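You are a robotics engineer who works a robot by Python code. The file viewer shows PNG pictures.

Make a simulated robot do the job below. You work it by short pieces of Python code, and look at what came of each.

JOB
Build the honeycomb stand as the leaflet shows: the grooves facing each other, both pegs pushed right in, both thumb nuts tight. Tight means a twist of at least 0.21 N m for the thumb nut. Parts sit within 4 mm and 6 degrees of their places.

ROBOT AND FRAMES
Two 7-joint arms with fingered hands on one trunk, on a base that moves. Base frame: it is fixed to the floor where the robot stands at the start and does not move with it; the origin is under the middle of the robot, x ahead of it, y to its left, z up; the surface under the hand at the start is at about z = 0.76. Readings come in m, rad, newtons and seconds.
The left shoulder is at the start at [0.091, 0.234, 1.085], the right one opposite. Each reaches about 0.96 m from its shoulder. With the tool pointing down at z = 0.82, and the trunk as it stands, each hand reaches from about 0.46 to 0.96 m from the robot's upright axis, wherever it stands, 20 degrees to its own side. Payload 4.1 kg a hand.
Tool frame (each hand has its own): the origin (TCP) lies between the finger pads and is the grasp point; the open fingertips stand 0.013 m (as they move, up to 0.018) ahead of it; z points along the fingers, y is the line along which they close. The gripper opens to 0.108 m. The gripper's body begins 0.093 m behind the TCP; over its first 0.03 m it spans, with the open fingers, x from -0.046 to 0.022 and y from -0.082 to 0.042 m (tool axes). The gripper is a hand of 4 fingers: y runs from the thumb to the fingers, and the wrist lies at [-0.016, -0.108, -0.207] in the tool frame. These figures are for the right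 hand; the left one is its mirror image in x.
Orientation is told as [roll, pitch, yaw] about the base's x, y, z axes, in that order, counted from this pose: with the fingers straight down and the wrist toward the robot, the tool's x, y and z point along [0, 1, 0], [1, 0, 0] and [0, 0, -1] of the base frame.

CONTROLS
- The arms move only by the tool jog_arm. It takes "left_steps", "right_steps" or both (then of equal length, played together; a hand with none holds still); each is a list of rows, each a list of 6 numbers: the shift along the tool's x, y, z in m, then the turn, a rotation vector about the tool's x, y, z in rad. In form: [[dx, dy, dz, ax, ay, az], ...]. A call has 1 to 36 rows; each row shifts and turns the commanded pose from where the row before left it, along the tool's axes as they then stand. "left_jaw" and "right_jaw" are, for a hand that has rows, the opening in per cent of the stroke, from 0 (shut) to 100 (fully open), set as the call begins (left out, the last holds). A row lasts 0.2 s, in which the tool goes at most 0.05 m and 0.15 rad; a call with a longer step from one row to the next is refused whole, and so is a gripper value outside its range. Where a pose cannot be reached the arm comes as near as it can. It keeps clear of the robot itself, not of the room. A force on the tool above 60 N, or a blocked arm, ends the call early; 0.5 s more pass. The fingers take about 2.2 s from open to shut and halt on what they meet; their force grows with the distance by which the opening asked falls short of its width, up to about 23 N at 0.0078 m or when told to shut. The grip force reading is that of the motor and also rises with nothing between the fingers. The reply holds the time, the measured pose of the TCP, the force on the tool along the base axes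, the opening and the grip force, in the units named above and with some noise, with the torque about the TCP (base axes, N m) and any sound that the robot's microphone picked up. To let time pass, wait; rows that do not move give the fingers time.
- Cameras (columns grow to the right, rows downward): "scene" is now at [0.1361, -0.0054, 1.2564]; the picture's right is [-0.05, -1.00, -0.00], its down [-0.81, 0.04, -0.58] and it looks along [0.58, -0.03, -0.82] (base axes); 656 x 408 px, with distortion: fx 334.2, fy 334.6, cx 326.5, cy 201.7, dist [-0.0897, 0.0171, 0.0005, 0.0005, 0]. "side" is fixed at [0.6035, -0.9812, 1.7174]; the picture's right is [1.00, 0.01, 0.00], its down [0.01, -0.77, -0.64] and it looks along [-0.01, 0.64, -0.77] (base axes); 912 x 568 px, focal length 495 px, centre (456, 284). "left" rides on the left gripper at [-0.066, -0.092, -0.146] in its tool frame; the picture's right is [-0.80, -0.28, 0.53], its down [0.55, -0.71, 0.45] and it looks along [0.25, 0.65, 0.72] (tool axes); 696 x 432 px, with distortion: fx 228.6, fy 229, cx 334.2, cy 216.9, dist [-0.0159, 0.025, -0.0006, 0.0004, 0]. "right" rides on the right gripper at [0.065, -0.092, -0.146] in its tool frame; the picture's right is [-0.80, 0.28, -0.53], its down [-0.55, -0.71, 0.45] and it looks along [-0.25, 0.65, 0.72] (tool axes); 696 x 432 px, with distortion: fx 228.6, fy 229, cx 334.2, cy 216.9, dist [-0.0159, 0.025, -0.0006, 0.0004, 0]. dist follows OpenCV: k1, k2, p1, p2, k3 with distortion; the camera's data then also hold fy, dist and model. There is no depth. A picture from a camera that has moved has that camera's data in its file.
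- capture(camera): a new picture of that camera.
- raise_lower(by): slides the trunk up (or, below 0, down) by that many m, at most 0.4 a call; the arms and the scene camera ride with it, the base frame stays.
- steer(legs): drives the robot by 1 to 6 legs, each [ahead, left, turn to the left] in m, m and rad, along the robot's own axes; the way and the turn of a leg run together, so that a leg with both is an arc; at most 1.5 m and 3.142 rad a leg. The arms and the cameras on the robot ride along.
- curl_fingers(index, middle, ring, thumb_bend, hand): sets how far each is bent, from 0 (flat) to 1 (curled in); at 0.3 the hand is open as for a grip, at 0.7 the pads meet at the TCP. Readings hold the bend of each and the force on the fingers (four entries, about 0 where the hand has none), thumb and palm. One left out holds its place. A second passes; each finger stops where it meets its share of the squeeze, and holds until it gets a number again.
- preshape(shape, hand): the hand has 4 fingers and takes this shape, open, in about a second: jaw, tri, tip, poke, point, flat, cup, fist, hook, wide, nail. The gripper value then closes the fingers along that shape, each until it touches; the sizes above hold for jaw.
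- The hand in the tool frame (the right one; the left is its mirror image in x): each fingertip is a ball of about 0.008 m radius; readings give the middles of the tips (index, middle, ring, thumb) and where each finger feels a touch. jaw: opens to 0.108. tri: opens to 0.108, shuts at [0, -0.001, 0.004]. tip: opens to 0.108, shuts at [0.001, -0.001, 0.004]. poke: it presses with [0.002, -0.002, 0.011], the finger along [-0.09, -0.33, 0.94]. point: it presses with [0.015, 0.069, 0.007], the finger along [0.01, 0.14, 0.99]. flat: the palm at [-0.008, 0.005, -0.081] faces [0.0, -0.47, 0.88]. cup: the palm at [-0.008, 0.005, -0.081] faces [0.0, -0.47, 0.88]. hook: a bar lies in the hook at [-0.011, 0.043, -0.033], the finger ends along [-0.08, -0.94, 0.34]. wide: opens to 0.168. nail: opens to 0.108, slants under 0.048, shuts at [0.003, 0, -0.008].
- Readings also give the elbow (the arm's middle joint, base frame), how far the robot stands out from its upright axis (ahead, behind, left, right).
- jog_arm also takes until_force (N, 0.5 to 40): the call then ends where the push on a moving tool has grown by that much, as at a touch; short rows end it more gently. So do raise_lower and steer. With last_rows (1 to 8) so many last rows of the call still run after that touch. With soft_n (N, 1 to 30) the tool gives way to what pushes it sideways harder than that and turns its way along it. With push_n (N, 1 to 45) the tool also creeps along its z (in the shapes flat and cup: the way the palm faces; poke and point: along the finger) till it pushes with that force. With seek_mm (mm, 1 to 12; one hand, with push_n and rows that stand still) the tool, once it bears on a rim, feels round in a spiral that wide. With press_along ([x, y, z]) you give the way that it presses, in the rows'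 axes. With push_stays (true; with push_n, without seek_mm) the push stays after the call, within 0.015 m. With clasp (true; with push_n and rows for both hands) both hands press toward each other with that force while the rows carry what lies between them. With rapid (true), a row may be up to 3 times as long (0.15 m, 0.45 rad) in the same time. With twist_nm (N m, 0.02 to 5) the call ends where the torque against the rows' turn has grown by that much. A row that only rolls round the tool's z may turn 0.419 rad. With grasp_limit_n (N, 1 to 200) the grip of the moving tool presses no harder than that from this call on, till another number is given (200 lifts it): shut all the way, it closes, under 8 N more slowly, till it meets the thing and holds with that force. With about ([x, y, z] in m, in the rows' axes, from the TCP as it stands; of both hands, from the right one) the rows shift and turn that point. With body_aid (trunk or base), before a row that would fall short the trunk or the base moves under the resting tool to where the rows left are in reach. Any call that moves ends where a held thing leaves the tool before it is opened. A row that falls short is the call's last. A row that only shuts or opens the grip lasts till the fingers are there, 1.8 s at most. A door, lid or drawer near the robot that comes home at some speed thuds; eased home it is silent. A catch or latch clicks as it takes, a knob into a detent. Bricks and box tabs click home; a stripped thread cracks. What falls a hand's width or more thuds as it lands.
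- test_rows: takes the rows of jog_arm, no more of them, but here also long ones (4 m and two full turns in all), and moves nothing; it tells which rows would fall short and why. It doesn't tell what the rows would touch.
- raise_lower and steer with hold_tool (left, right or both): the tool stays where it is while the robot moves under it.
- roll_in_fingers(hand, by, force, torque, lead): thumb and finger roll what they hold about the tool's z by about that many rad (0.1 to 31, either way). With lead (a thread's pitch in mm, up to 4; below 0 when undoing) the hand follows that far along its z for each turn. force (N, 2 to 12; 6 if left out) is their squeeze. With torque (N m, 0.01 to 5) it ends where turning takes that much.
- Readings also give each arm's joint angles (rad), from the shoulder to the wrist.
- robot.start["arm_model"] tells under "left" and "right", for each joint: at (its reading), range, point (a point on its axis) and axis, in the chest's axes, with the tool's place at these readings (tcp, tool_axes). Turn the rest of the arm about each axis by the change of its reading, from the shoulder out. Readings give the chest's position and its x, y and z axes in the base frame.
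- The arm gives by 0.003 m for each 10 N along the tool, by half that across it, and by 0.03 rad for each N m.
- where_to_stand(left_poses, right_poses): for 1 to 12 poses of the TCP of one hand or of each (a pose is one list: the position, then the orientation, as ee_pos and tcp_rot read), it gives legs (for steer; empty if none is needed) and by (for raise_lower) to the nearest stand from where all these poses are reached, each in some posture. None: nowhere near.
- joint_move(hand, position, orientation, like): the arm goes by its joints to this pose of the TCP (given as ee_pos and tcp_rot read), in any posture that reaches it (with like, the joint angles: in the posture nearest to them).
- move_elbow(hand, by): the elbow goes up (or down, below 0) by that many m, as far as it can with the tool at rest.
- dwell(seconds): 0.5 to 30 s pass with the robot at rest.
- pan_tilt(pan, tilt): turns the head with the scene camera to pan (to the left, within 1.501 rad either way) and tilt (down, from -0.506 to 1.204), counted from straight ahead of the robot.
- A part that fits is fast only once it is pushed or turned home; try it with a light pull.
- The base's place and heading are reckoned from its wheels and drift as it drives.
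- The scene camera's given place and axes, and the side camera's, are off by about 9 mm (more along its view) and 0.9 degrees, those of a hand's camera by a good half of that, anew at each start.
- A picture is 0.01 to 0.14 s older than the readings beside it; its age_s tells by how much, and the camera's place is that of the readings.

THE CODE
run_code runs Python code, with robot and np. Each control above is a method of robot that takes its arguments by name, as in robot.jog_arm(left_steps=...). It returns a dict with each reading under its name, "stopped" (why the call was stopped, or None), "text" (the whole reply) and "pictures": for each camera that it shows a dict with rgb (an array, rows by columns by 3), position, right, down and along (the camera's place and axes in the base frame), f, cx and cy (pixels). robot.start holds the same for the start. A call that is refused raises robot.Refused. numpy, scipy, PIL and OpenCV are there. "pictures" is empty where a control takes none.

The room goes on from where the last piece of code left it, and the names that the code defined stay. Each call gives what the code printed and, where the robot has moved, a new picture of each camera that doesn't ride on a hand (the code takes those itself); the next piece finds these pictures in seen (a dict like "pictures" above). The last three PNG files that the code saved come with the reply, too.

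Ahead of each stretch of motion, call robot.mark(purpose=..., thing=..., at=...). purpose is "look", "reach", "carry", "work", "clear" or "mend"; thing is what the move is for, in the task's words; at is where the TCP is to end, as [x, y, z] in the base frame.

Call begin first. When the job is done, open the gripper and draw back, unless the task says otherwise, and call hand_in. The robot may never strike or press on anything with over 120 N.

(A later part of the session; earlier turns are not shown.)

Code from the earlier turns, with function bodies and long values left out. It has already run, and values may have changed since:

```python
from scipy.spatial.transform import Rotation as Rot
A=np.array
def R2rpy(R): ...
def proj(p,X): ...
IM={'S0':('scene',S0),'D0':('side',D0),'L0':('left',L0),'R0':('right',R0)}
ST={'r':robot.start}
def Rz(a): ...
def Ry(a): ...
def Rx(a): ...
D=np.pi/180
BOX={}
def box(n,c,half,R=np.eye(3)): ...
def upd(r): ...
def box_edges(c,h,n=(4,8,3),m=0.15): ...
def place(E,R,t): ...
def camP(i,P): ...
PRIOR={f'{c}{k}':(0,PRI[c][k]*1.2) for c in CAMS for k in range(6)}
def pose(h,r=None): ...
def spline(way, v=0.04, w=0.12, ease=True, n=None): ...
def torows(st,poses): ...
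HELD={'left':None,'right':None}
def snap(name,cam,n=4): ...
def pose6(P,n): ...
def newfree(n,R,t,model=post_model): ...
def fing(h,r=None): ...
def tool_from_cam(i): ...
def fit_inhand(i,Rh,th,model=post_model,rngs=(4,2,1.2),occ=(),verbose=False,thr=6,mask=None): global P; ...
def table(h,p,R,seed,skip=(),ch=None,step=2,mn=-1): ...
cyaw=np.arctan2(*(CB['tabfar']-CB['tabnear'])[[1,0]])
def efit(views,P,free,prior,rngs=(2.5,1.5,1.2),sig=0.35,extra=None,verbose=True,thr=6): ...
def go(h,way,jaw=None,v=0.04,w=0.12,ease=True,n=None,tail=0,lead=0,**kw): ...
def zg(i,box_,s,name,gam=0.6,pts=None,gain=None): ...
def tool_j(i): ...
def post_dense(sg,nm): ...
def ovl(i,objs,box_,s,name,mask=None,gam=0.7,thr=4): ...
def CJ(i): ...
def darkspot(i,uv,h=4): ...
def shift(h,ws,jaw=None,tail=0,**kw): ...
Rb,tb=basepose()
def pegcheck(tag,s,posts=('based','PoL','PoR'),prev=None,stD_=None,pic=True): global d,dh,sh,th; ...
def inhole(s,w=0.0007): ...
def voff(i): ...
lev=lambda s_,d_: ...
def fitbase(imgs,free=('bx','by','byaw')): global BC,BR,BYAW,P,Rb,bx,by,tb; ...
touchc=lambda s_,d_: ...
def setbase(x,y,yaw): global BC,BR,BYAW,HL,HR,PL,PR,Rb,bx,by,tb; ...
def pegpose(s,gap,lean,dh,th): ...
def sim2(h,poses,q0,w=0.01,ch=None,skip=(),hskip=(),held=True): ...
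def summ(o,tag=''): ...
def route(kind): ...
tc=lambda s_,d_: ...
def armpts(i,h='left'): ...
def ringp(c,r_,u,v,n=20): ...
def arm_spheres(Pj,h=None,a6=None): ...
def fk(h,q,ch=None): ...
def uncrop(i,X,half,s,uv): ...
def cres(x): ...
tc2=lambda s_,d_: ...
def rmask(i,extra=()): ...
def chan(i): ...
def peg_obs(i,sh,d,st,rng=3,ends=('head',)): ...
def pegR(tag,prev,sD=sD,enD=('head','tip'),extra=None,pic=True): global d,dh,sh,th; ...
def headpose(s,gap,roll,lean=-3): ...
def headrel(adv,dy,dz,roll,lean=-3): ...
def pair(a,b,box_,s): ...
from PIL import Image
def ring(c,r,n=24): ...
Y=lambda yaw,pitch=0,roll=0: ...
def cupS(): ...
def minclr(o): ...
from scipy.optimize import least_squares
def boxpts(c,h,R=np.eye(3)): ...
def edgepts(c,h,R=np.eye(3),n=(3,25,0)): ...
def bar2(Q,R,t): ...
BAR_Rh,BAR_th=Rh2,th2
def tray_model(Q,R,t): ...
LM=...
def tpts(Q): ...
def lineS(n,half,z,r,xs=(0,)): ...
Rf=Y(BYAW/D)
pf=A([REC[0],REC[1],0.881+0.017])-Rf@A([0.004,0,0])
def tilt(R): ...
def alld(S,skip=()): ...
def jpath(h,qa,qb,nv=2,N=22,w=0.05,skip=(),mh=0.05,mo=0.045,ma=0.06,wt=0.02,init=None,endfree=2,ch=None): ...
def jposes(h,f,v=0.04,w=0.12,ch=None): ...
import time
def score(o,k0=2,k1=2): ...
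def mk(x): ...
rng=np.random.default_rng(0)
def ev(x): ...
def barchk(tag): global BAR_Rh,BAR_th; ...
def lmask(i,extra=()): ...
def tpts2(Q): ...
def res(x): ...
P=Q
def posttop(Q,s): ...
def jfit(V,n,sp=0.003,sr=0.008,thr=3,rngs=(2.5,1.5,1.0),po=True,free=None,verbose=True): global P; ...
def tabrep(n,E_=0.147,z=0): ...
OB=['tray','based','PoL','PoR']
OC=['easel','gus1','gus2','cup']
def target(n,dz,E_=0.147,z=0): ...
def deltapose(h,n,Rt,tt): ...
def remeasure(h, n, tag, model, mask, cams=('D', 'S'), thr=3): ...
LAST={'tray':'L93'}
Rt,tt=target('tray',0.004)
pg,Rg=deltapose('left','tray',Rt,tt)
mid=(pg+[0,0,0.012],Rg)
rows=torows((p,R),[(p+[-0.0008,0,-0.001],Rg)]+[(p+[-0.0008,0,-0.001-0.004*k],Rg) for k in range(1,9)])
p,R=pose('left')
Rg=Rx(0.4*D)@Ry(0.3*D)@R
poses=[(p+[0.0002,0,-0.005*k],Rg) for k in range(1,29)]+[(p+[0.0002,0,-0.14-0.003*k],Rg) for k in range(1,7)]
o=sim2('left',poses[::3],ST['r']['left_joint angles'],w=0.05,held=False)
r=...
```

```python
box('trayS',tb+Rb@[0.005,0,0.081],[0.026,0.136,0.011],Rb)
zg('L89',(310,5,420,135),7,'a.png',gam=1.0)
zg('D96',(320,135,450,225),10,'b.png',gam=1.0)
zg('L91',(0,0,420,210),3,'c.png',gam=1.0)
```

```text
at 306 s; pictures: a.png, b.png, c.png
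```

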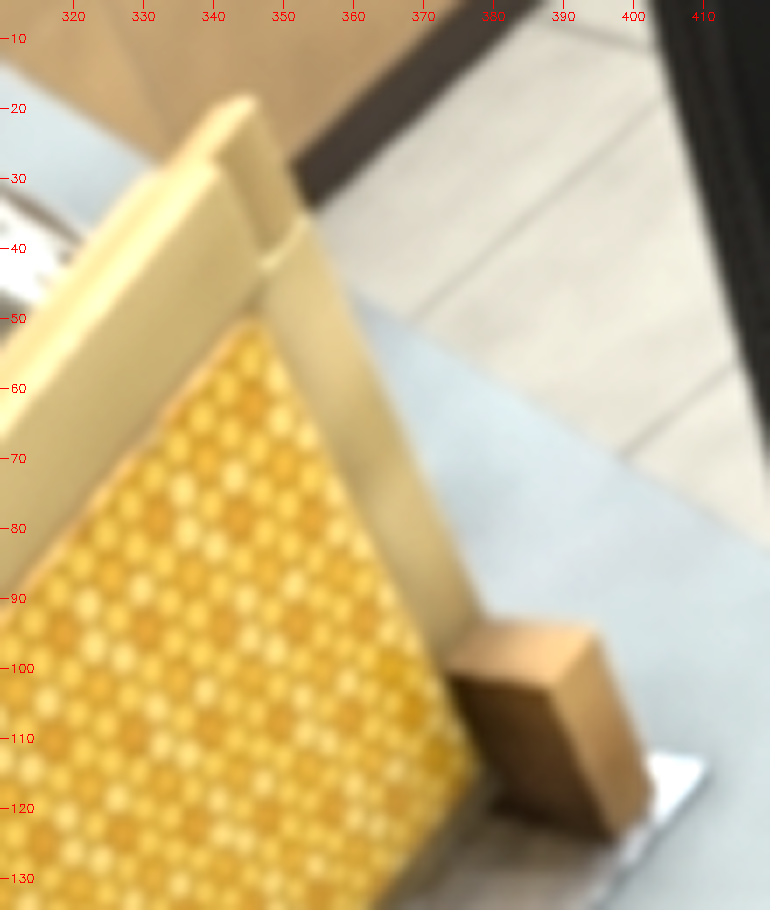

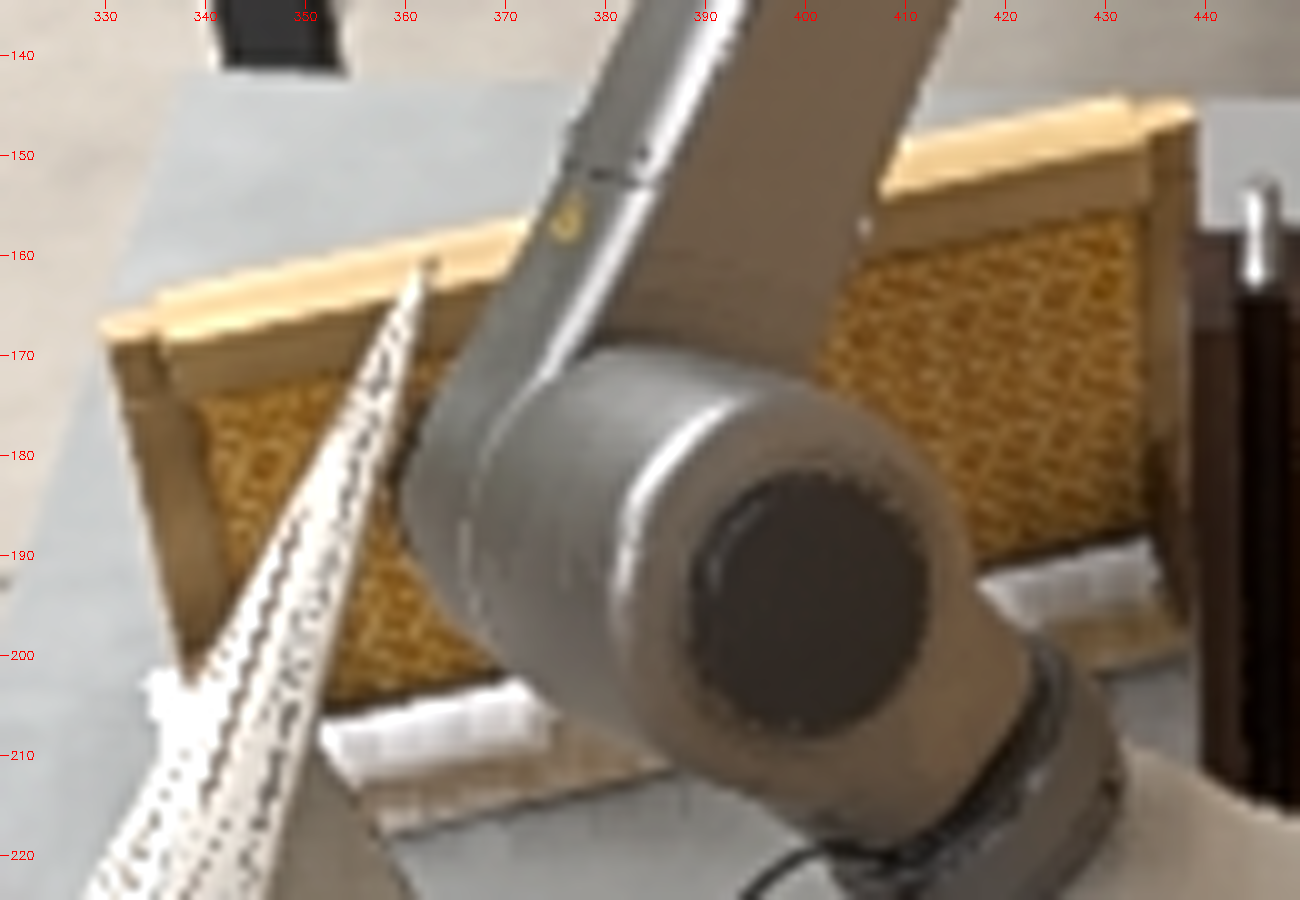

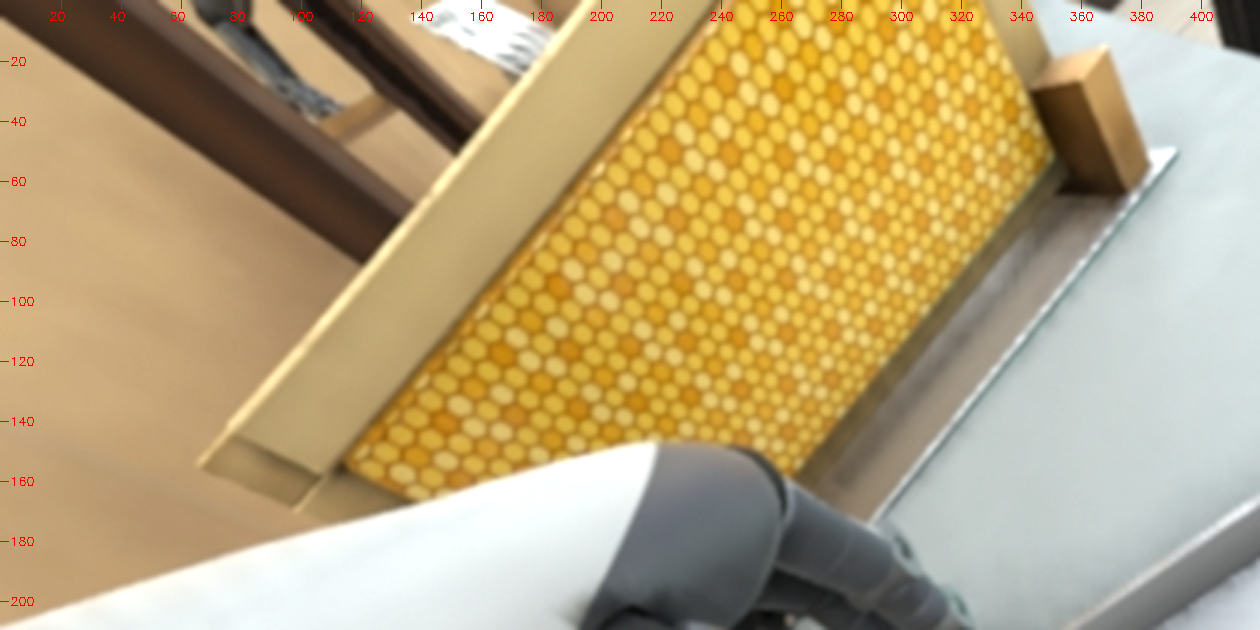

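```python
CP=dict(cL=0.135,cW=0.012,cH=0.024,cE=0.151,cB=0.006,cG=0.005,cT=0.150,cI=0.130,cX=0.009)
P.update(CP); PRIOR.update({k:(v,0.003) for k,v in CP.items()})
def comb_model(Q,R,t):
    L,W,H,E_,B,G,T,I,X_=[Q[k] for k in ('cL','cW','cH','cE','cB','cG','cT','cI','cX')]
    Es=[box_edges([0,0,-H/2],[W,L,H/2],(0,24,3),0.2)]
    bs=[([0,0,-H/2],[W,L,H/2]),([0,0,-(H+T-0.012)/2],[X_,I-0.001,(T-0.012-H)/2])]
    for s in (-1,1):
        e=box_edges([0,s*0.143,-0.011],[0.005,0.008,0.011],(2,3,3),0.3); k1=(np.abs(e[:,1])>0.136)&(e[:,2]>-0.0219)
        Es.append(box_edges([0,s*(L+E_)/2,-0.011],[G,(E_-L)/2,0.011],(2,3,3),0.3)[k1])
        e=box_edges([0,s*0.14,-0.086],[0.006,0.011,0.064],(2,3,16),0.3); k2=(np.abs(e[:,1])>0.131)&(e[:,2]<-0.0221)
        Es.append(box_edges([0,s*(I+E_)/2,-(T+0.022)/2],[B,(E_-I)/2,(T-0.022)/2],(2,3,16),0.3)[k2])
        bs+=[([0,s*(L+E_)/2,-0.011],[G,(E_-L)/2,0.011]),([0,s*(I+E_)/2,-(T+0.022)/2],[B,(E_-I)/2,(T-0.022)/2])]
    return place(np.concatenate(Es),R,t),[(t+R@c,A(h),R) for c,h in bs]
Rc0=Rz(cyaw-np.pi/2); ks=newfree('comb',Rc0,A([0.3995,0.133,0.919]),comb_model)
for s in (-1,1): box(f'rack{s}',A([0.3984,0.1312,0.785])+Rc0@[0,s*0.14,0],[0.036,0.009,0.026],Rc0)
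def cpts(Q):
    L,W,H,E_,B,G,T=[Q[k] for k in ('cL','cW','cH','cE','cB','cG','cT')]
    return dict(nTop=[-W,-L,0],nLug=[-G,-E_,0],nBot=[-W,-L,-H],fTop=[-W,L,0],fLug=[-G,E_,0],fBot=[-W,L,-H],rN=[W,-L,0],rF=[W,L,0],rNl=[G,-E_,0],rFl=[G,E_,0])
obs={'L89':dict(nTop=(340.3,28.3),nLug=(346,18.5),nBot=(348.2,47)),'L91':dict(fTop=(78,143),fLug=(65,154.5),fBot=(108,158)),
     'D96':dict(rN=(335.8,169.3),rF=(434.3,148.8),rNl=(330,168.5),rFl=(439,146.5)),'S0':dict(nTop=(225.3,291.3),rN=(245,284.5))}
fr=['comb_x','comb_y','comb_z','comb_c','cL','cW','cH','cE']
def res(x):
    Q=dict(P); Q.update(zip(fr,x)); R,t=pose6(Q,'comb'); pt=cpts(Q); r=[]
    for i,o in obs.items():
        for k,uv in o.items(): r+=list((proj(camP(i,Q),R@A(pt[k])+t)[0]-uv)*(0.5 if i=='D96' else 1))
    return np.r_[r,[(Q[k]-CP[k])/0.003 for k in fr[4:]]]
s=least_squares(res,[P[k] for k in fr],x_scale=0.001); print(dict(zip(fr,np.round(s.x,4))),np.round(s.fun,1)); P.update(zip(fr,s.x))
OCc=['easel','gus1','gus2','rack1','rack-1','postL']
V={'L89':(['comb'],OCc,LM),'L91':(['comb'],OCc,lmask('L91')),'D89':(['comb'],OCc),'S0':(['comb'],OCc),'S89':(['comb'],OCc),'S1':(['comb'],OCc)}
jk=[f'j{i}_{k}' for i in V for k in range(6)]
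for k in jk: P.setdefault(k,0.)
pr=dict(PRIOR); pr.update({k:(0,0.002 if int(k[-1])<3 else 0.005) for k in jk})
P=efit(V,P,ks+['cL','cW','cH','cE','cB','cG']+jk,pr,rngs=(2.5,1.5,1.0),thr=4)
ovl('L91',['comb'],(0,0,420,210),3,'a.png',mask=lmask('L91')); ovl('S0',['comb'],(160,100,320,370),4,'b.png')
```

```text
{'comb_x': np.float64(0.4024), 'comb_y': np.float64(0.1333), 'comb_z': np.float64(0.9146), 'comb_c': np.float64(-0.0144), 'cL': np.float64(0.1352), 'cW': np.float64(0.0118), 'cH': np.float64(0.0199), 'cE': np.float64(0.1518)} [-0.3  0.5 -0.5  0.2 -0.3 -1.5 -0.9 -0.5  0.3  0.6  1.2  0.1  0.9 -0.1  0.6  0.3  0.4  0.1  0.8  0.1 -0.5  0.3 -0.1  0.2  0.1 -0.1 -1.4  0.3]
{'L89': (74, 0.21), 'L91': (40, 0.08), 'D89': (107, 0.1), 'S0': (95, 0.11), 'S89': (104, 0.09), 'S1': (75, 0.11)}
comb_x=0.4007(1.3) comb_y=0.1340(1.3) comb_z=0.9133(1.6) comb_a=-0.0040(3.9) comb_b=-0.0009(2.8) comb_c=0.0014(2.6) cL=0.1357(0.3) cW=0.0117(0.1) cH=0.0200(0.1) cE=0.1511(0.3) cB=0.0061(0.2) cG=0.0058(0.1)
at 306 s; pictures: a.png, b.png
```

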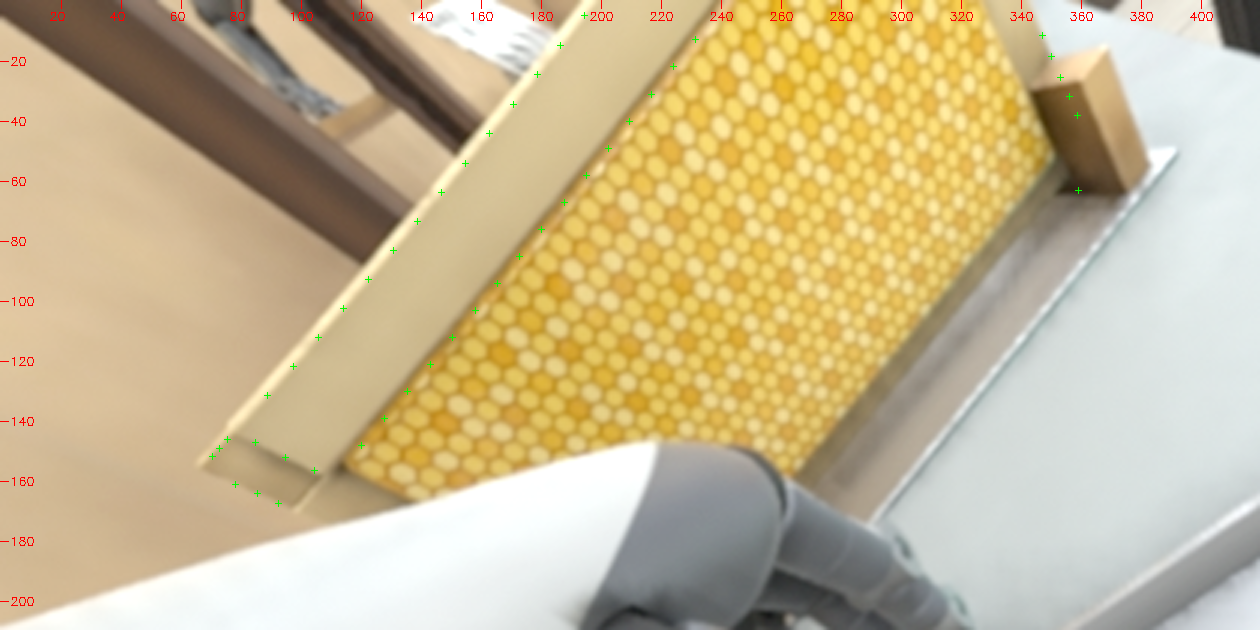

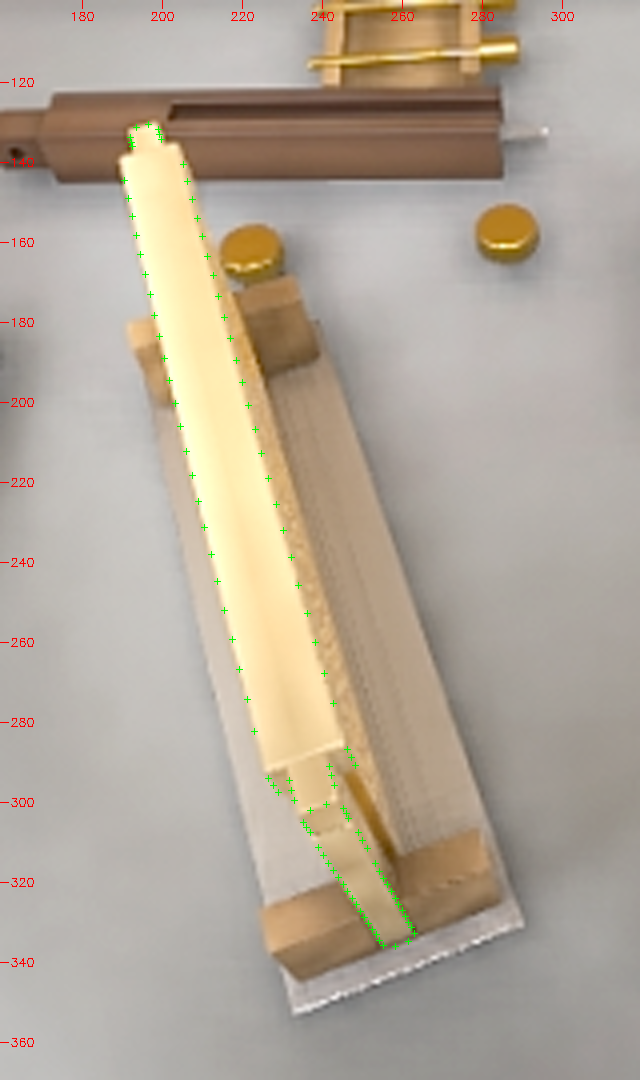

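```python
P.update(cL=0.1355,cW=0.0118,cH=0.020,cE=0.151,cB=0.006,cG=0.006)
Rcb,tcb=pose6(P,'comb'); ycb=np.arctan2(Rcb[1,1],Rcb[0,1])/D-90; print(tcb,ycb)
BOX['comb0']=(A([tcb[0],tcb[1],0.838]),A([0.012,0.151,0.075]),Rz(ycb*D))
RC=Y(ycb); pC=A([tcb[0],tcb[1],0.906])-RC@A([0.004,0,0]); HELD['left']=None
print('pick'); _=table('left',pC,RC,[1.0,1.3,-2.0,1.8,0,0.2,0.8],step=2)
print('high'); _=table('left',pf*[1,1,0]+[0,0,1.24],Rf,[1.9,0.5,-1.9,2.2,1.0,-1.4,2.4],step=2)
```

```text
[0.4007 0.134  0.9133] -69.68793982082198
pick
     [-0.24  0.11  0.57  1.9  -2.26  1.85  1.51] [0.08 0.1  1.04] (0.12, 'comb0')
     [-0.3   0.26  0.42  1.88 -2.13  1.7   1.62] [0.06 0.15 1.06] (0.154, 'comb0')
     [-0.34  0.42  0.27  1.86 -2.01  1.53  1.72] [0.05 0.21 1.08] (0.176, 'comb0')
     [-0.36  0.59  0.12  1.85 -1.9   1.35  1.8 ] [0.04 0.26 1.12] (0.176, 'comb0')
     [-0.36  0.76 -0.03  1.85 -1.79  1.16  1.85] [0.05 0.31 1.15] (0.176, 'comb0')
     [-0.33  0.93 -0.2   1.84 -1.69  0.98  1.89] [0.07 0.35 1.19] (0.176, 'comb0')
     [-0.27  1.08 -0.38  1.85 -1.58  0.8   1.91] [0.1  0.38 1.23] (0.176, 'comb0')
     [-0.18  1.21 -0.58  1.85 -1.48  0.64  1.9 ] [0.13 0.4  1.27] (0.176, 'comb0')
     [-0.07  1.31 -0.79  1.86 -1.36  0.49  1.86] [0.16 0.41 1.3 ] (0.176, 'comb0')
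     [ 0.06  1.37 -1.    1.87 -1.24  0.37  1.79] [0.18 0.42 1.32] (0.176, 'comb0')
     [ 0.19  1.41 -1.2   1.89 -1.09  0.28  1.68] [0.2  0.42 1.33] (0.176, 'comb0')
     [ 0.3   1.44 -1.37  1.91 -0.92  0.19  1.53] [0.22 0.42 1.35] (0.176, 'comb0')
     [ 0.38  1.45 -1.51  1.94 -0.73  0.13  1.34] [0.23 0.42 1.36] (0.176, 'comb0')
     [ 0.44  1.46 -1.6   1.98 -0.52  0.08  1.14] [0.24 0.42 1.36] (0.176, 'comb0')
     [ 0.46  1.46 -1.65  2.02 -0.3   0.03  0.92] [0.24 0.42 1.36] (0.176, 'comb0')
     [ 0.47  1.46 -1.66  2.07 -0.08 -0.01  0.7 ] [0.24 0.42 1.37] (0.177, 'comb0')
     [ 0.46  1.47 -1.65  2.11  0.14 -0.06  0.47] [0.24 0.42 1.37] (0.177, 'comb0')
     [ 0.42  1.47 -1.59  2.15  0.35 -0.1   0.26] [0.23 0.42 1.36] (0.177, 'comb0')
     [ 0.35  1.47 -1.49  2.19  0.56 -0.16  0.05] [0.22 0.42 1.36] (0.177, 'comb0')
     [ 0.26  1.46 -1.35  2.21  0.74 -0.22 -0.13] [0.21 0.42 1.35] (0.177, 'comb0')
     [ 0.14  1.43 -1.17  2.23  0.89 -0.3  -0.29] [0.19 0.42 1.34] (0.176, 'comb0')
     [ 0.01  1.39 -0.97  2.24  1.01 -0.4  -0.43] [0.17 0.42 1.32] (0.176, 'comb0')
     [-0.13  1.31 -0.77  2.24  1.09 -0.52 -0.54] [0.14 0.41 1.3 ] (0.176, 'comb0')
     [-0.24  1.2  -0.57  2.24  1.15 -0.67 -0.65] [0.11 0.4  1.27] (0.176, 'comb0')
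     [-0.33  1.06 -0.39  2.24  1.16 -0.85 -0.74] [0.08 0.37 1.23] (0.176, 'comb0')
     [-0.38  0.89 -0.23  2.23  1.15 -1.04 -0.83] [0.05 0.34 1.18] (0.176, 'comb0')
     [-0.39  0.7  -0.09  2.23  1.12 -1.24 -0.92] [0.04 0.29 1.14] (0.176, 'comb0')
     [-0.38  0.51  0.03  2.22  1.07 -1.44 -1.01] [0.03 0.23 1.1 ] (0.176, 'comb0')
     [-0.35  0.33  0.15  2.22  1.   -1.64 -1.1 ] [0.04 0.17 1.07] (0.168, 'comb0')
     [-0.29  0.15  0.28  2.21  0.91 -1.81 -1.22] [0.06 0.11 1.05] (0.132, 'comb0')
     [-0.21 -0.01  0.41  2.2   0.8  -1.97 -1.34] [0.1  0.06 1.04] (0.108, 'comb0')
high
     [ 2.73  0.11 -2.54  2.24  0.87 -0.33  2.98] [ 0.33 -0.15  1.75] (0.316, 'wall')
     [ 2.65  0.2  -2.44  2.26  1.01 -0.48  2.79] [ 0.36 -0.12  1.75] (0.315, 'wall')
     [ 2.53  0.3  -2.32  2.27  1.1  -0.66  2.65] [ 0.4  -0.08  1.74] (0.314, 'wall')
     [ 2.4   0.4  -2.18  2.28  1.13 -0.86  2.54] [ 0.44 -0.03  1.71] (0.314, 'wall')
     [ 2.24  0.48 -2.03  2.29  1.14 -1.06  2.44] [0.47 0.01 1.68] (0.291, 'wall')
     [ 2.07  0.54 -1.87  2.29  1.13 -1.25  2.36] [0.51 0.04 1.63] (0.261, 'wall')
     [ 1.9   0.56 -1.7   2.29  1.1  -1.44  2.28] [0.53 0.07 1.58] (0.238, 'wall')
     [ 1.72  0.55 -1.54  2.28  1.05 -1.63  2.19] [0.55 0.08 1.52] (0.223, 'wall')
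     [ 1.55  0.51 -1.38  2.27  0.98 -1.8   2.1 ] [0.55 0.09 1.45] (0.216, 'wall')
     [ 1.39  0.44 -1.23  2.26  0.89 -1.97  1.98] [0.55 0.08 1.38] (0.218, 'wall')
at 306 s; pictures: none, as the robot has not moved
```

```python
def leanR(R,a): return R@Ry(-a*D)   # left hand: +x side (ring finger) goes down
print((leanR(RC,6)@[1,0,0]))
def combS(lean):
    S=np.r_[lineS(11,0.139,0.005,0.013),lineS(11,0.139,0.13,0.013),A([[s*0.139,0,z,0.013] for s in(-1,1) for z in (0.03,0.055,0.08,0.105)])]+[0.004,0,0,0]
    S[:,:3]=S[:,:3]@Ry(-lean*D); return S
st=pose('left'); qL=A(ST['r']['left_joint angles'])
def search(mk,x,ev,T=25,sg=0.02):
    b,ob=ev(x); t0=time.time(); n=0
    while time.time()-t0<T:
        x2=x+rng.normal(0,sg,len(x))*(rng.random(len(x))<0.4); s2,o2=ev(x2); n+=1
        if s2>b: x,b,ob=x2,s2,o2
    print(n,np.round(x,3).tolist()); summ(ob,'%.2f'%b); return x,ob
def plen(way): return sum(np.linalg.norm(way[k+1][0]-way[k][0]) for k in range(len(way)-1))
RES={}
for lean in (0,6):
    RCl=leanR(RC,lean); pCl=A([tcb[0],tcb[1],0.906])-RCl@A([0.004,0,0])
    def mk(x): return [st,(st[0]+[0,0,0.05],st[1]),(A(x[0:3]),Y(x[3]*300)),(A(x[4:7]),leanR(Y(x[7]*300),lean/2)),(pCl+[x[8],x[9],0.075],RCl),(pCl+[0,0,0.03],RCl),(pCl,RCl)]
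    def ev(x):
        w=mk(x); o=sim2('left',spline(w),qL,w=0.06,hskip=('table',)); return score(o,2,3)-2*plen(w),o
    x,ob=search(mk,A([0.56,-0.21,1.08,-15/300,0.50,-0.04,1.12,-50/300,0.01,-0.01]),ev); RES[lean]=(mk(x),ob)
    for t in ob[-8:]: print('   ',np.round(t[0],2))
```

```text
[ 0.9327  0.3452 -0.1045]
57 [0.555, -0.221, 1.046, -0.068, 0.5, -0.079, 1.138, -0.196, 0.004, -0.021]
-0.83 21 arm (0.058, 'easel', 0) hand (0.005, 'trayS', 0) held (9, None, 0) bad [] marg 0.00 dq 0.21 q [ 0.46  1.46 -1.64  2.02 -0.33  0.04  0.95] elb [0.24 0.42 1.36]
    [ 1.56  1.41 -2.39  2.51 -0.05 -0.37  1.25]
    [ 1.38  1.5  -2.3   2.5  -0.04 -0.32  1.08]
    [ 1.21  1.56 -2.23  2.43 -0.11 -0.23  1.02]
    [ 1.03  1.58 -2.13  2.34 -0.23 -0.14  1.03]
    [ 0.83  1.58 -1.97  2.24 -0.31 -0.05  1.03]
    [ 0.62  1.56 -1.78  2.14 -0.34  0.02  1.  ]
    [ 0.51  1.5  -1.68  2.06 -0.33  0.03  0.96]
    [ 0.46  1.46 -1.64  2.02 -0.33  0.04  0.95]
63 [0.581, -0.252, 1.086, -0.066, 0.606, -0.058, 1.149, -0.123, 0.016, -0.039]
-0.61 23 arm (0.056, 'easel', 0) hand (0.003, 'trayS', 0) held (9, None, 0) bad [] marg 0.14 dq 0.16 q [ 0.67  1.45 -1.87  2.02 -0.04  0.09  0.77] elb [0.27 0.41 1.38]
    [ 1.41  1.43 -2.19  2.37  0.25 -0.28  1.11]
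    [ 1.3   1.47 -2.18  2.36  0.15 -0.22  1.05]
    [ 1.18  1.49 -2.17  2.33  0.06 -0.15  1.  ]
    [ 1.08  1.51 -2.15  2.27 -0.01 -0.07  0.94]
    [ 0.98  1.51 -2.11  2.2  -0.05  0.01  0.89]
    [ 0.82  1.52 -1.99  2.12 -0.06  0.08  0.83]
    [ 0.72  1.48 -1.91  2.06 -0.05  0.09  0.79]
    [ 0.67  1.45 -1.87  2.02 -0.04  0.09  0.77]
at 306 s; pictures: none, as the robot has not moved
```

```python
lean=6; RCl=leanR(RC,lean); pCl=A([tcb[0],tcb[1],0.906])-RCl@A([0.004,0,0]); Rfl=leanR(Rf,lean)
qC=RES[6][1][-1][0]; HELD['left']=combS(lean); pT=A([pf[0],pf[1],1.061+0.027+0.143])
def mkc(x): return [(pCl,RCl),(pCl+[0,0,0.075],RCl),(A(x[0:3]),leanR(Y(x[3]*300),lean)),(A(x[4:7]),leanR(Y(x[7]*300),lean)),(pT+[x[8],x[9],0.025],Rfl),(pT,Rfl)]
def evc(x):
    w=mkc(x); o=sim2('left',spline(w),qC,w=0.025,hskip=('table','comb0','combst','rack1','rack-1')); return score(o,2,4)-1*plen(w)-0.2*max(0,o[-1][0][2]+1.8),o
xc,obc=search(mkc,A([0.50,0.14,1.08,-50/300,0.61,0.02,1.24,-20/300,0.01,0.04]),evc,T=50)
for (p,R),t in zip(spline(mkc(xc)),obc): print(np.round(p,3),np.round(A(R2rpy(R))/D),np.round(t[0],2),t[3],t[4])
HELD['left']=None
```

```text
43 [0.493, 0.116, 1.055, -0.155, 0.61, -0.012, 1.28, -0.063, 0.047, 0.066]
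-0.33 21 arm (0.193, 'comb0', 0) hand (0.119, 'easel', 1) held (0.01, 'studR', 20) bad [] marg 0.04 dq 0.22 q [ 2.    0.58 -1.87  2.33  0.99 -1.24  2.44] elb [0.52 0.07 1.61]
[0.397 0.133 0.926] [ -6.   0. -70.] [ 0.73  1.49 -1.92  2.07 -0.05  0.09  0.79] (0.125, 'easel') (0.104, 'easel')
[0.397 0.133 0.959] [ -6.   0. -70.] [ 0.86  1.55 -2.03  2.14 -0.07  0.09  0.84] (0.119, 'easel') (0.104, 'easel')
[0.399 0.132 0.99 ] [ -6.   0. -68.] [ 0.97  1.61 -2.11  2.2  -0.08  0.08  0.89] (0.119, 'easel') (0.099, 'easel')
[0.422 0.129 1.012] [ -6.   0. -61.] [ 1.02  1.64 -2.1   2.25 -0.03  0.03  0.97] (0.13, 'easel') (0.083, 'easel')
[0.458 0.124 1.031] [ -6.   0. -54.] [ 1.11  1.63 -2.11  2.26  0.04 -0.04  1.06] (0.15, 'easel') (0.065, 'easel')
[0.49  0.117 1.051] [ -6.  -0. -48.] [ 1.2   1.62 -2.12  2.28  0.11 -0.11  1.14] (0.152, 'postL') (0.048, 'easel')
[0.511 0.108 1.08 ] [ -6.   0. -43.] [ 1.34  1.63 -2.18  2.32  0.24 -0.18  1.14] (0.15, 'postL') (0.047, 'easel')
[0.532 0.096 1.116] [ -6.   0. -40.] [ 1.49  1.63 -2.2   2.39  0.45 -0.27  1.07] (0.151, 'postL') (0.06, 'easel')
[0.551 0.082 1.157] [ -6.   0. -36.] [ 1.62  1.63 -2.18  2.44  0.64 -0.37  1.05] (0.155, 'postL') (0.077, 'postL')
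[0.569 0.064 1.197] [ -6.   0. -32.] [ 1.76  1.61 -2.18  2.47  0.78 -0.46  1.09] (0.163, 'studL') (0.045, 'postL')
[0.585 0.044 1.234] [ -6.   0. -28.] [ 1.87  1.57 -2.15  2.48  0.88 -0.55  1.16] (0.177, 'studL') (0.036, 'studL')
[0.598 0.023 1.262] [ -6.   0. -24.] [ 1.95  1.51 -2.12  2.47  0.94 -0.62  1.27] (0.18, 'wall') (0.036, 'studL')
[ 0.607 -0.001  1.278] [ -6.   0. -21.] [ 1.98  1.44 -2.1   2.47  0.95 -0.69  1.4 ] (0.172, 'wall') (0.049, 'studL')
[ 0.613 -0.027  1.279] [ -6.   0. -16.] [ 1.98  1.36 -2.07  2.47  0.9  -0.76  1.58] (0.166, 'wall') (0.053, 'studL')
[ 0.619 -0.063  1.276] [ -6.   0. -11.] [ 1.98  1.23 -2.04  2.46  0.86 -0.86  1.78] (0.162, 'wall') (0.059, 'studL')
[ 0.623 -0.105  1.271] [-6.  0. -6.] [ 1.98  1.08 -2.    2.43  0.87 -0.96  1.97] (0.159, 'wall') (0.061, 'studL')
[ 0.626 -0.148  1.264] [-6.  0. -1.] [ 1.99  0.93 -1.96  2.38  0.91 -1.05  2.12] (0.158, 'wall') (0.059, 'studL')
[ 0.627 -0.186  1.256] [-6.  0.  4.] [ 2.    0.8  -1.93  2.33  0.97 -1.13  2.25] (0.155, 'wall') (0.05, 'studL')
[ 0.616 -0.218  1.247] [-6.  0.  4.] [ 2.    0.7  -1.9   2.31  0.98 -1.17  2.32] (0.166, 'wall') (0.033, 'studL')
[ 0.594 -0.241  1.237] [-6.  0.  4.] [ 2.    0.63 -1.88  2.32  0.98 -1.21  2.4 ] (0.185, 'studL') (0.011, 'studL')
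[ 0.58  -0.254  1.231] [-6.  0.  4.] [ 2.    0.58 -1.87  2.33  0.99 -1.24  2.44] (0.187, 'studL') (0.01, 'studR')
at 306 s; pictures: none, as the robot has not moved
```

```python
st=pose('left')
w=[(st[0]+[0,0,0.06],st[1]),(A([0.585,-0.245,1.07]),Y(-15)),(A([0.62,-0.07,1.15]),leanR(Y(-37),3)),(pCl+[0.05,-0.04,0.10],leanR(Y(-66),6)),(pCl+[0,0,0.04],RCl)]
o=sim2('left',spline([st]+w),ST['r']['left_joint angles'],w=0.07,hskip=('table','trayS')); summ(o)
print([np.round(t[0],2).tolist() for t in o[-6:]])
if minclr(o)>0.03 and min(x[6] for x in o)>0.1:
    robot.mark(purpose='clear',thing='drip tray',at=[float(x) for x in w[0][0]])
    r=go('left',w[:1],jaw=66,v=0.03,lead=3)
    snap('L97','left',3)
    robot.mark(purpose='reach',thing='comb frame',at=[float(x) for x in pCl])
    r=go('left',w[1:],jaw=46); fing('left')
    snap('L98','left',6); snap('D98','side',6); snap('S98','scene',6); barchk('98')
    ovl('L98',['comb'],(0,0,696,432),2,'a.png',mask=lmask('L98'))
    Image.fromarray(IM['L97'][1]['rgb']).save('b.png')
```

```text
21 arm (0.057, 'easel', 0) hand (0.034, 'comb0', 20) held (9, None, 0) bad [] marg 0.19 dq 0.16 q [ 0.83  1.53 -2.02  2.14  0.1   0.06  0.66] elb [0.27 0.41 1.42]
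[[1.34, 1.47, -2.19, 2.32, 0.28, -0.17, 0.95], [1.24, 1.5, -2.19, 2.29, 0.23, -0.1, 0.87], [1.16, 1.51, -2.2, 2.25, 0.18, -0.03, 0.79], [1.02, 1.53, -2.13, 2.21, 0.13, 0.01, 0.74], [0.9, 1.53, -2.06, 2.17, 0.11, 0.04, 0.69], [0.83, 1.53, -2.02, 2.14, 0.1, 0.06, 0.66]]
  go left 7 rows; stopped None err [-2.3  0.1  1.5] [-0.   0.2  0.1] F [0.3, -0.7, 0.0] w 0.0724 q [1.401, 0.293, -2.059, 1.934, 0.517, -1.389, 2.423] elb [0.5425, 0.0367, 1.3512]  clr (0.094, 'easel')
  go left 19 rows; stopped None err [ 0.9 -0.7 -1. ] [-0.1 -0.   0.1] F [0.4, -0.4, 0.2] w 0.0492 q [0.784, 1.534, -1.958, 2.11, -0.122, 0.093, 0.876] elb [0.2638, 0.4171, 1.4139]  clr (0.211, 'comb0')
   tips [[-0.0085, 0.0325, 0.0038], [0.0097, 0.0326, 0.0047], [0.0277, 0.0332, 0.0006], [0.0031, -0.0331, 0.0033]] 
   touch None ff [0.0, 0.1, 0.0, 0.0, 0.0, 0.1] w 0.0492 g 0.1 F [0.4, -0.4, 0.2] T [0.04, 0.02, -0.01]
  bar holes px [136.2 153.4] [476.6 352.3] w 0.0318 ff [4.7, 2.3, 0.9, 0.1, 7.9, 0.0] tips [[0.0088, 0.0205, 0.0039], [-0.0087, 0.0218, 0.0045], [-0.0268, 0.0224, -0.0005], [-0.0021, -0.0259, 0.0031]]
at 314 s; pictures: scene, side, a.png, b.png
```

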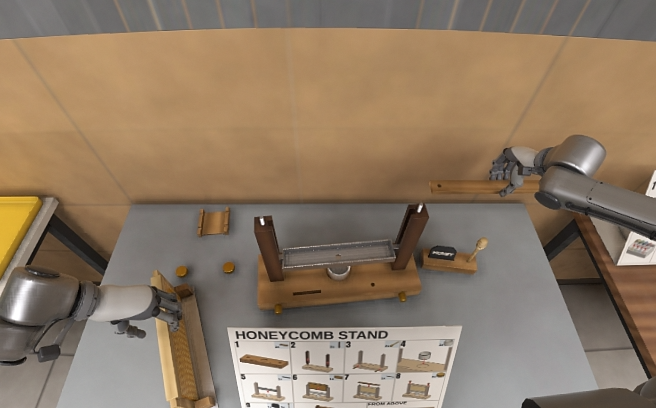

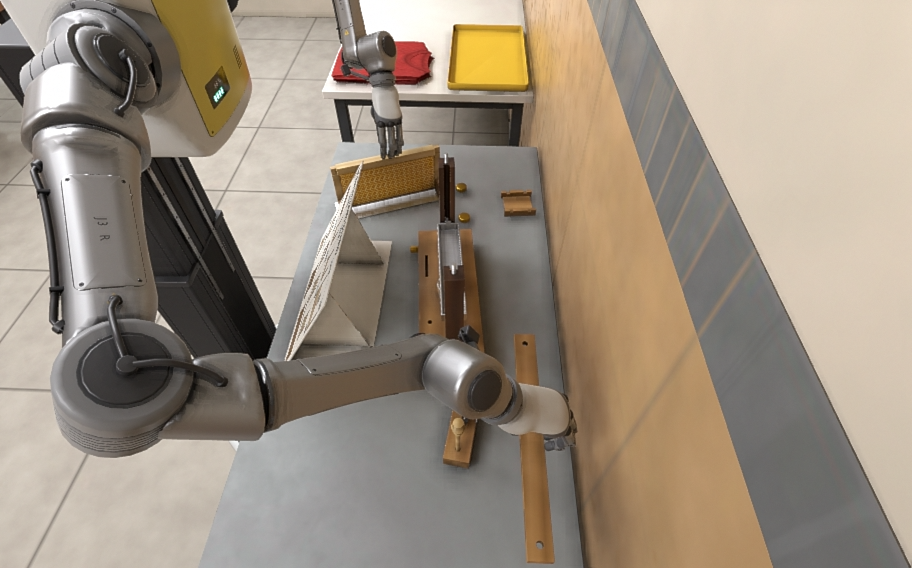

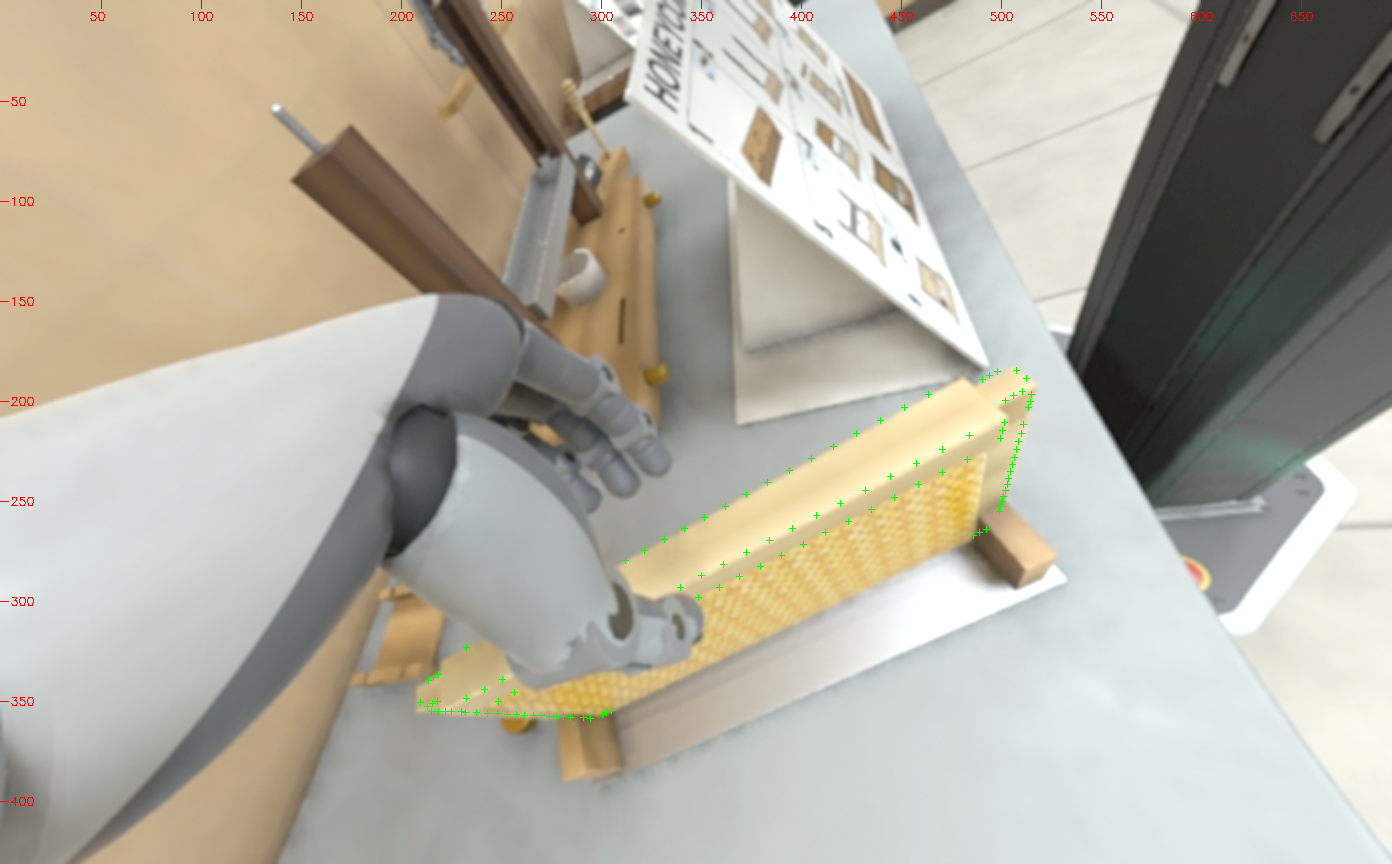

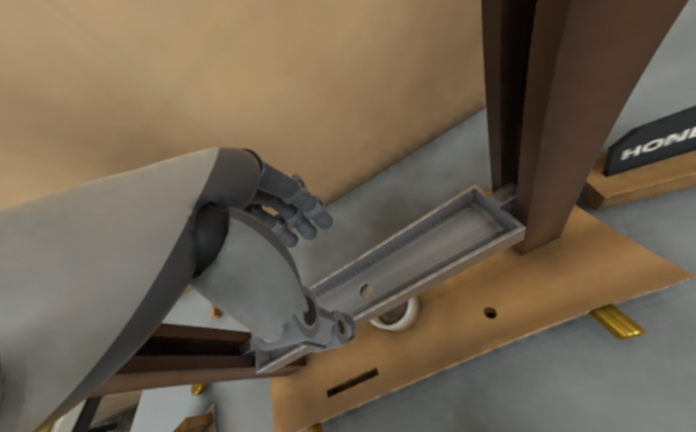

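```python
Rh3,th3=fit_inhand('R98',BAR_Rh,BAR_th,model=bar2,mask=rmask('R98'),verbose=False,thr=4); fing('right')
pc_,Rc_=tool_from_cam('L98'); Rcb,tcb=pose6(P,'comb')
CRh,Cth=fit_inhand('L98',Rc_.T@Rcb,Rc_.T@(tcb-pc_),model=comb_model,mask=lmask('L98'),verbose=True,thr=3,rngs=(2.5,1.5,1.0),occ=('rack1','rack-1'))
print(np.round(Rot.from_matrix(CRh.T@(RCl.T@Rz(ycb*D))).as_rotvec()/D,2))
```

```text
R98 in-hand change deg [ 2.37 -0.25 -0.55] TCP in obj [3.1 3.8 2.4] world t [ 0.7151 -0.6646  0.9851] axis [0.0514 0.0018 0.9987]
   tips [[0.0088, 0.0205, 0.0039], [-0.0087, 0.0218, 0.0045], [-0.0268, 0.0224, -0.0005], [-0.0021, -0.0259, 0.0031]] 
   touch [[0.0088, 0.0159, 0.0039], [-0.0085, 0.0164, 0.004], [-0.0267, 0.0147, 0.0003], [-0.0029, -0.0203, 0.0029]] ff [4.7, 2.3, 0.9, 0.1, 7.9, 0.0] w 0.0318 g 10.0 F [-0.4, -0.8, -1.1] T [0.04, -0.01, -0.03]
{'L98': (97, 0.21)}
tmp_x=0.4004(0.3) tmp_y=0.1353(0.2) tmp_z=0.9147(0.2) tmp_a=0.0073(2.3) tmp_b=-0.0027(2.3) tmp_c=-0.0005(1.2)
L98 in-hand change deg [ 0.34  0.29 -0.01] TCP in obj [ 1.1 -2.1 31.5] world t [0.4004 0.1353 0.9147] axis [-0.0036 -0.0033  1.    ]
[-0.17 -0.24  0.  ]
at 314 s; pictures: none, as the robot has not moved
```

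```python
p,R=pose('left'); Rw,tw_=pose6(P,'tmp'); d=Rw@A([-0.0011-0.0015,-0.0015,-0.039])
r=go('left',[(p+d,R)],v=0.014)
r=upd(robot.jog_arm(left_steps=[[0]*6]*7,left_jaw=0,grasp_limit_n=18)); print(r['time'],r['stopped']); fing('left')
snap('L99','left',6)
pc_,Rc_=tool_from_cam('L99')
CRh,Cth=fit_inhand('L99',Rc_.T@Rw,Rc_.T@(tw_-pc_),model=comb_model,mask=lmask('L99'),verbose=True,thr=3,rngs=(3,1.5,1.0),occ=('rack1','rack-1'))
ovl('L99',['tmp'],(150,100,600,432),3,'a.png',mask=lmask('L99'))
```

```text
go left 5 rows; stopped None err [-1.2 -0.   2.9] [ 0.  -0.1 -0.1] F [0.2, 0.1, 0.4] w 0.0492 q [0.641, 1.463, -1.845, 2.025, -0.096, 0.094, 0.817] elb [0.2622, 0.4132, 1.3783]  clr (0.178, 'comb0')
319.1 None
   tips [[-0.008, 0.0148, 0.004], [0.0089, 0.0157, 0.0028], [0.0281, 0.0162, -0.0002], [0.0017, -0.0193, 0.0035]] 
   touch [[-0.0084, 0.0092, 0.0047], [0.0094, 0.0104, 0.0035], [0.0281, 0.0109, 0.0014], [0.001, -0.0131, 0.0027]] ff [9.9, 2.9, 3.2, 0.0, 15.1, 0.0] w 0.0196 g 18.8 F [0.23, -0.5, 0.13] T [-0.01, 0.0, -0.03]
{'L99': (98, 0.18)}
tmp_x=0.3992(0.3) tmp_y=0.1385(0.2) tmp_z=0.9151(0.2) tmp_a=-0.0268(1.9) tmp_b=-0.0071(1.9) tmp_c=-0.0014(1.2)
L99 in-hand change deg [-1.57 -0.15  0.24] TCP in obj [ 2.5 -4.4 -7. ] world t [0.3992 0.1385 0.9151] axis [-0.0107  0.0236  0.9997]
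at 319 s; pictures: scene, side, a.png
```

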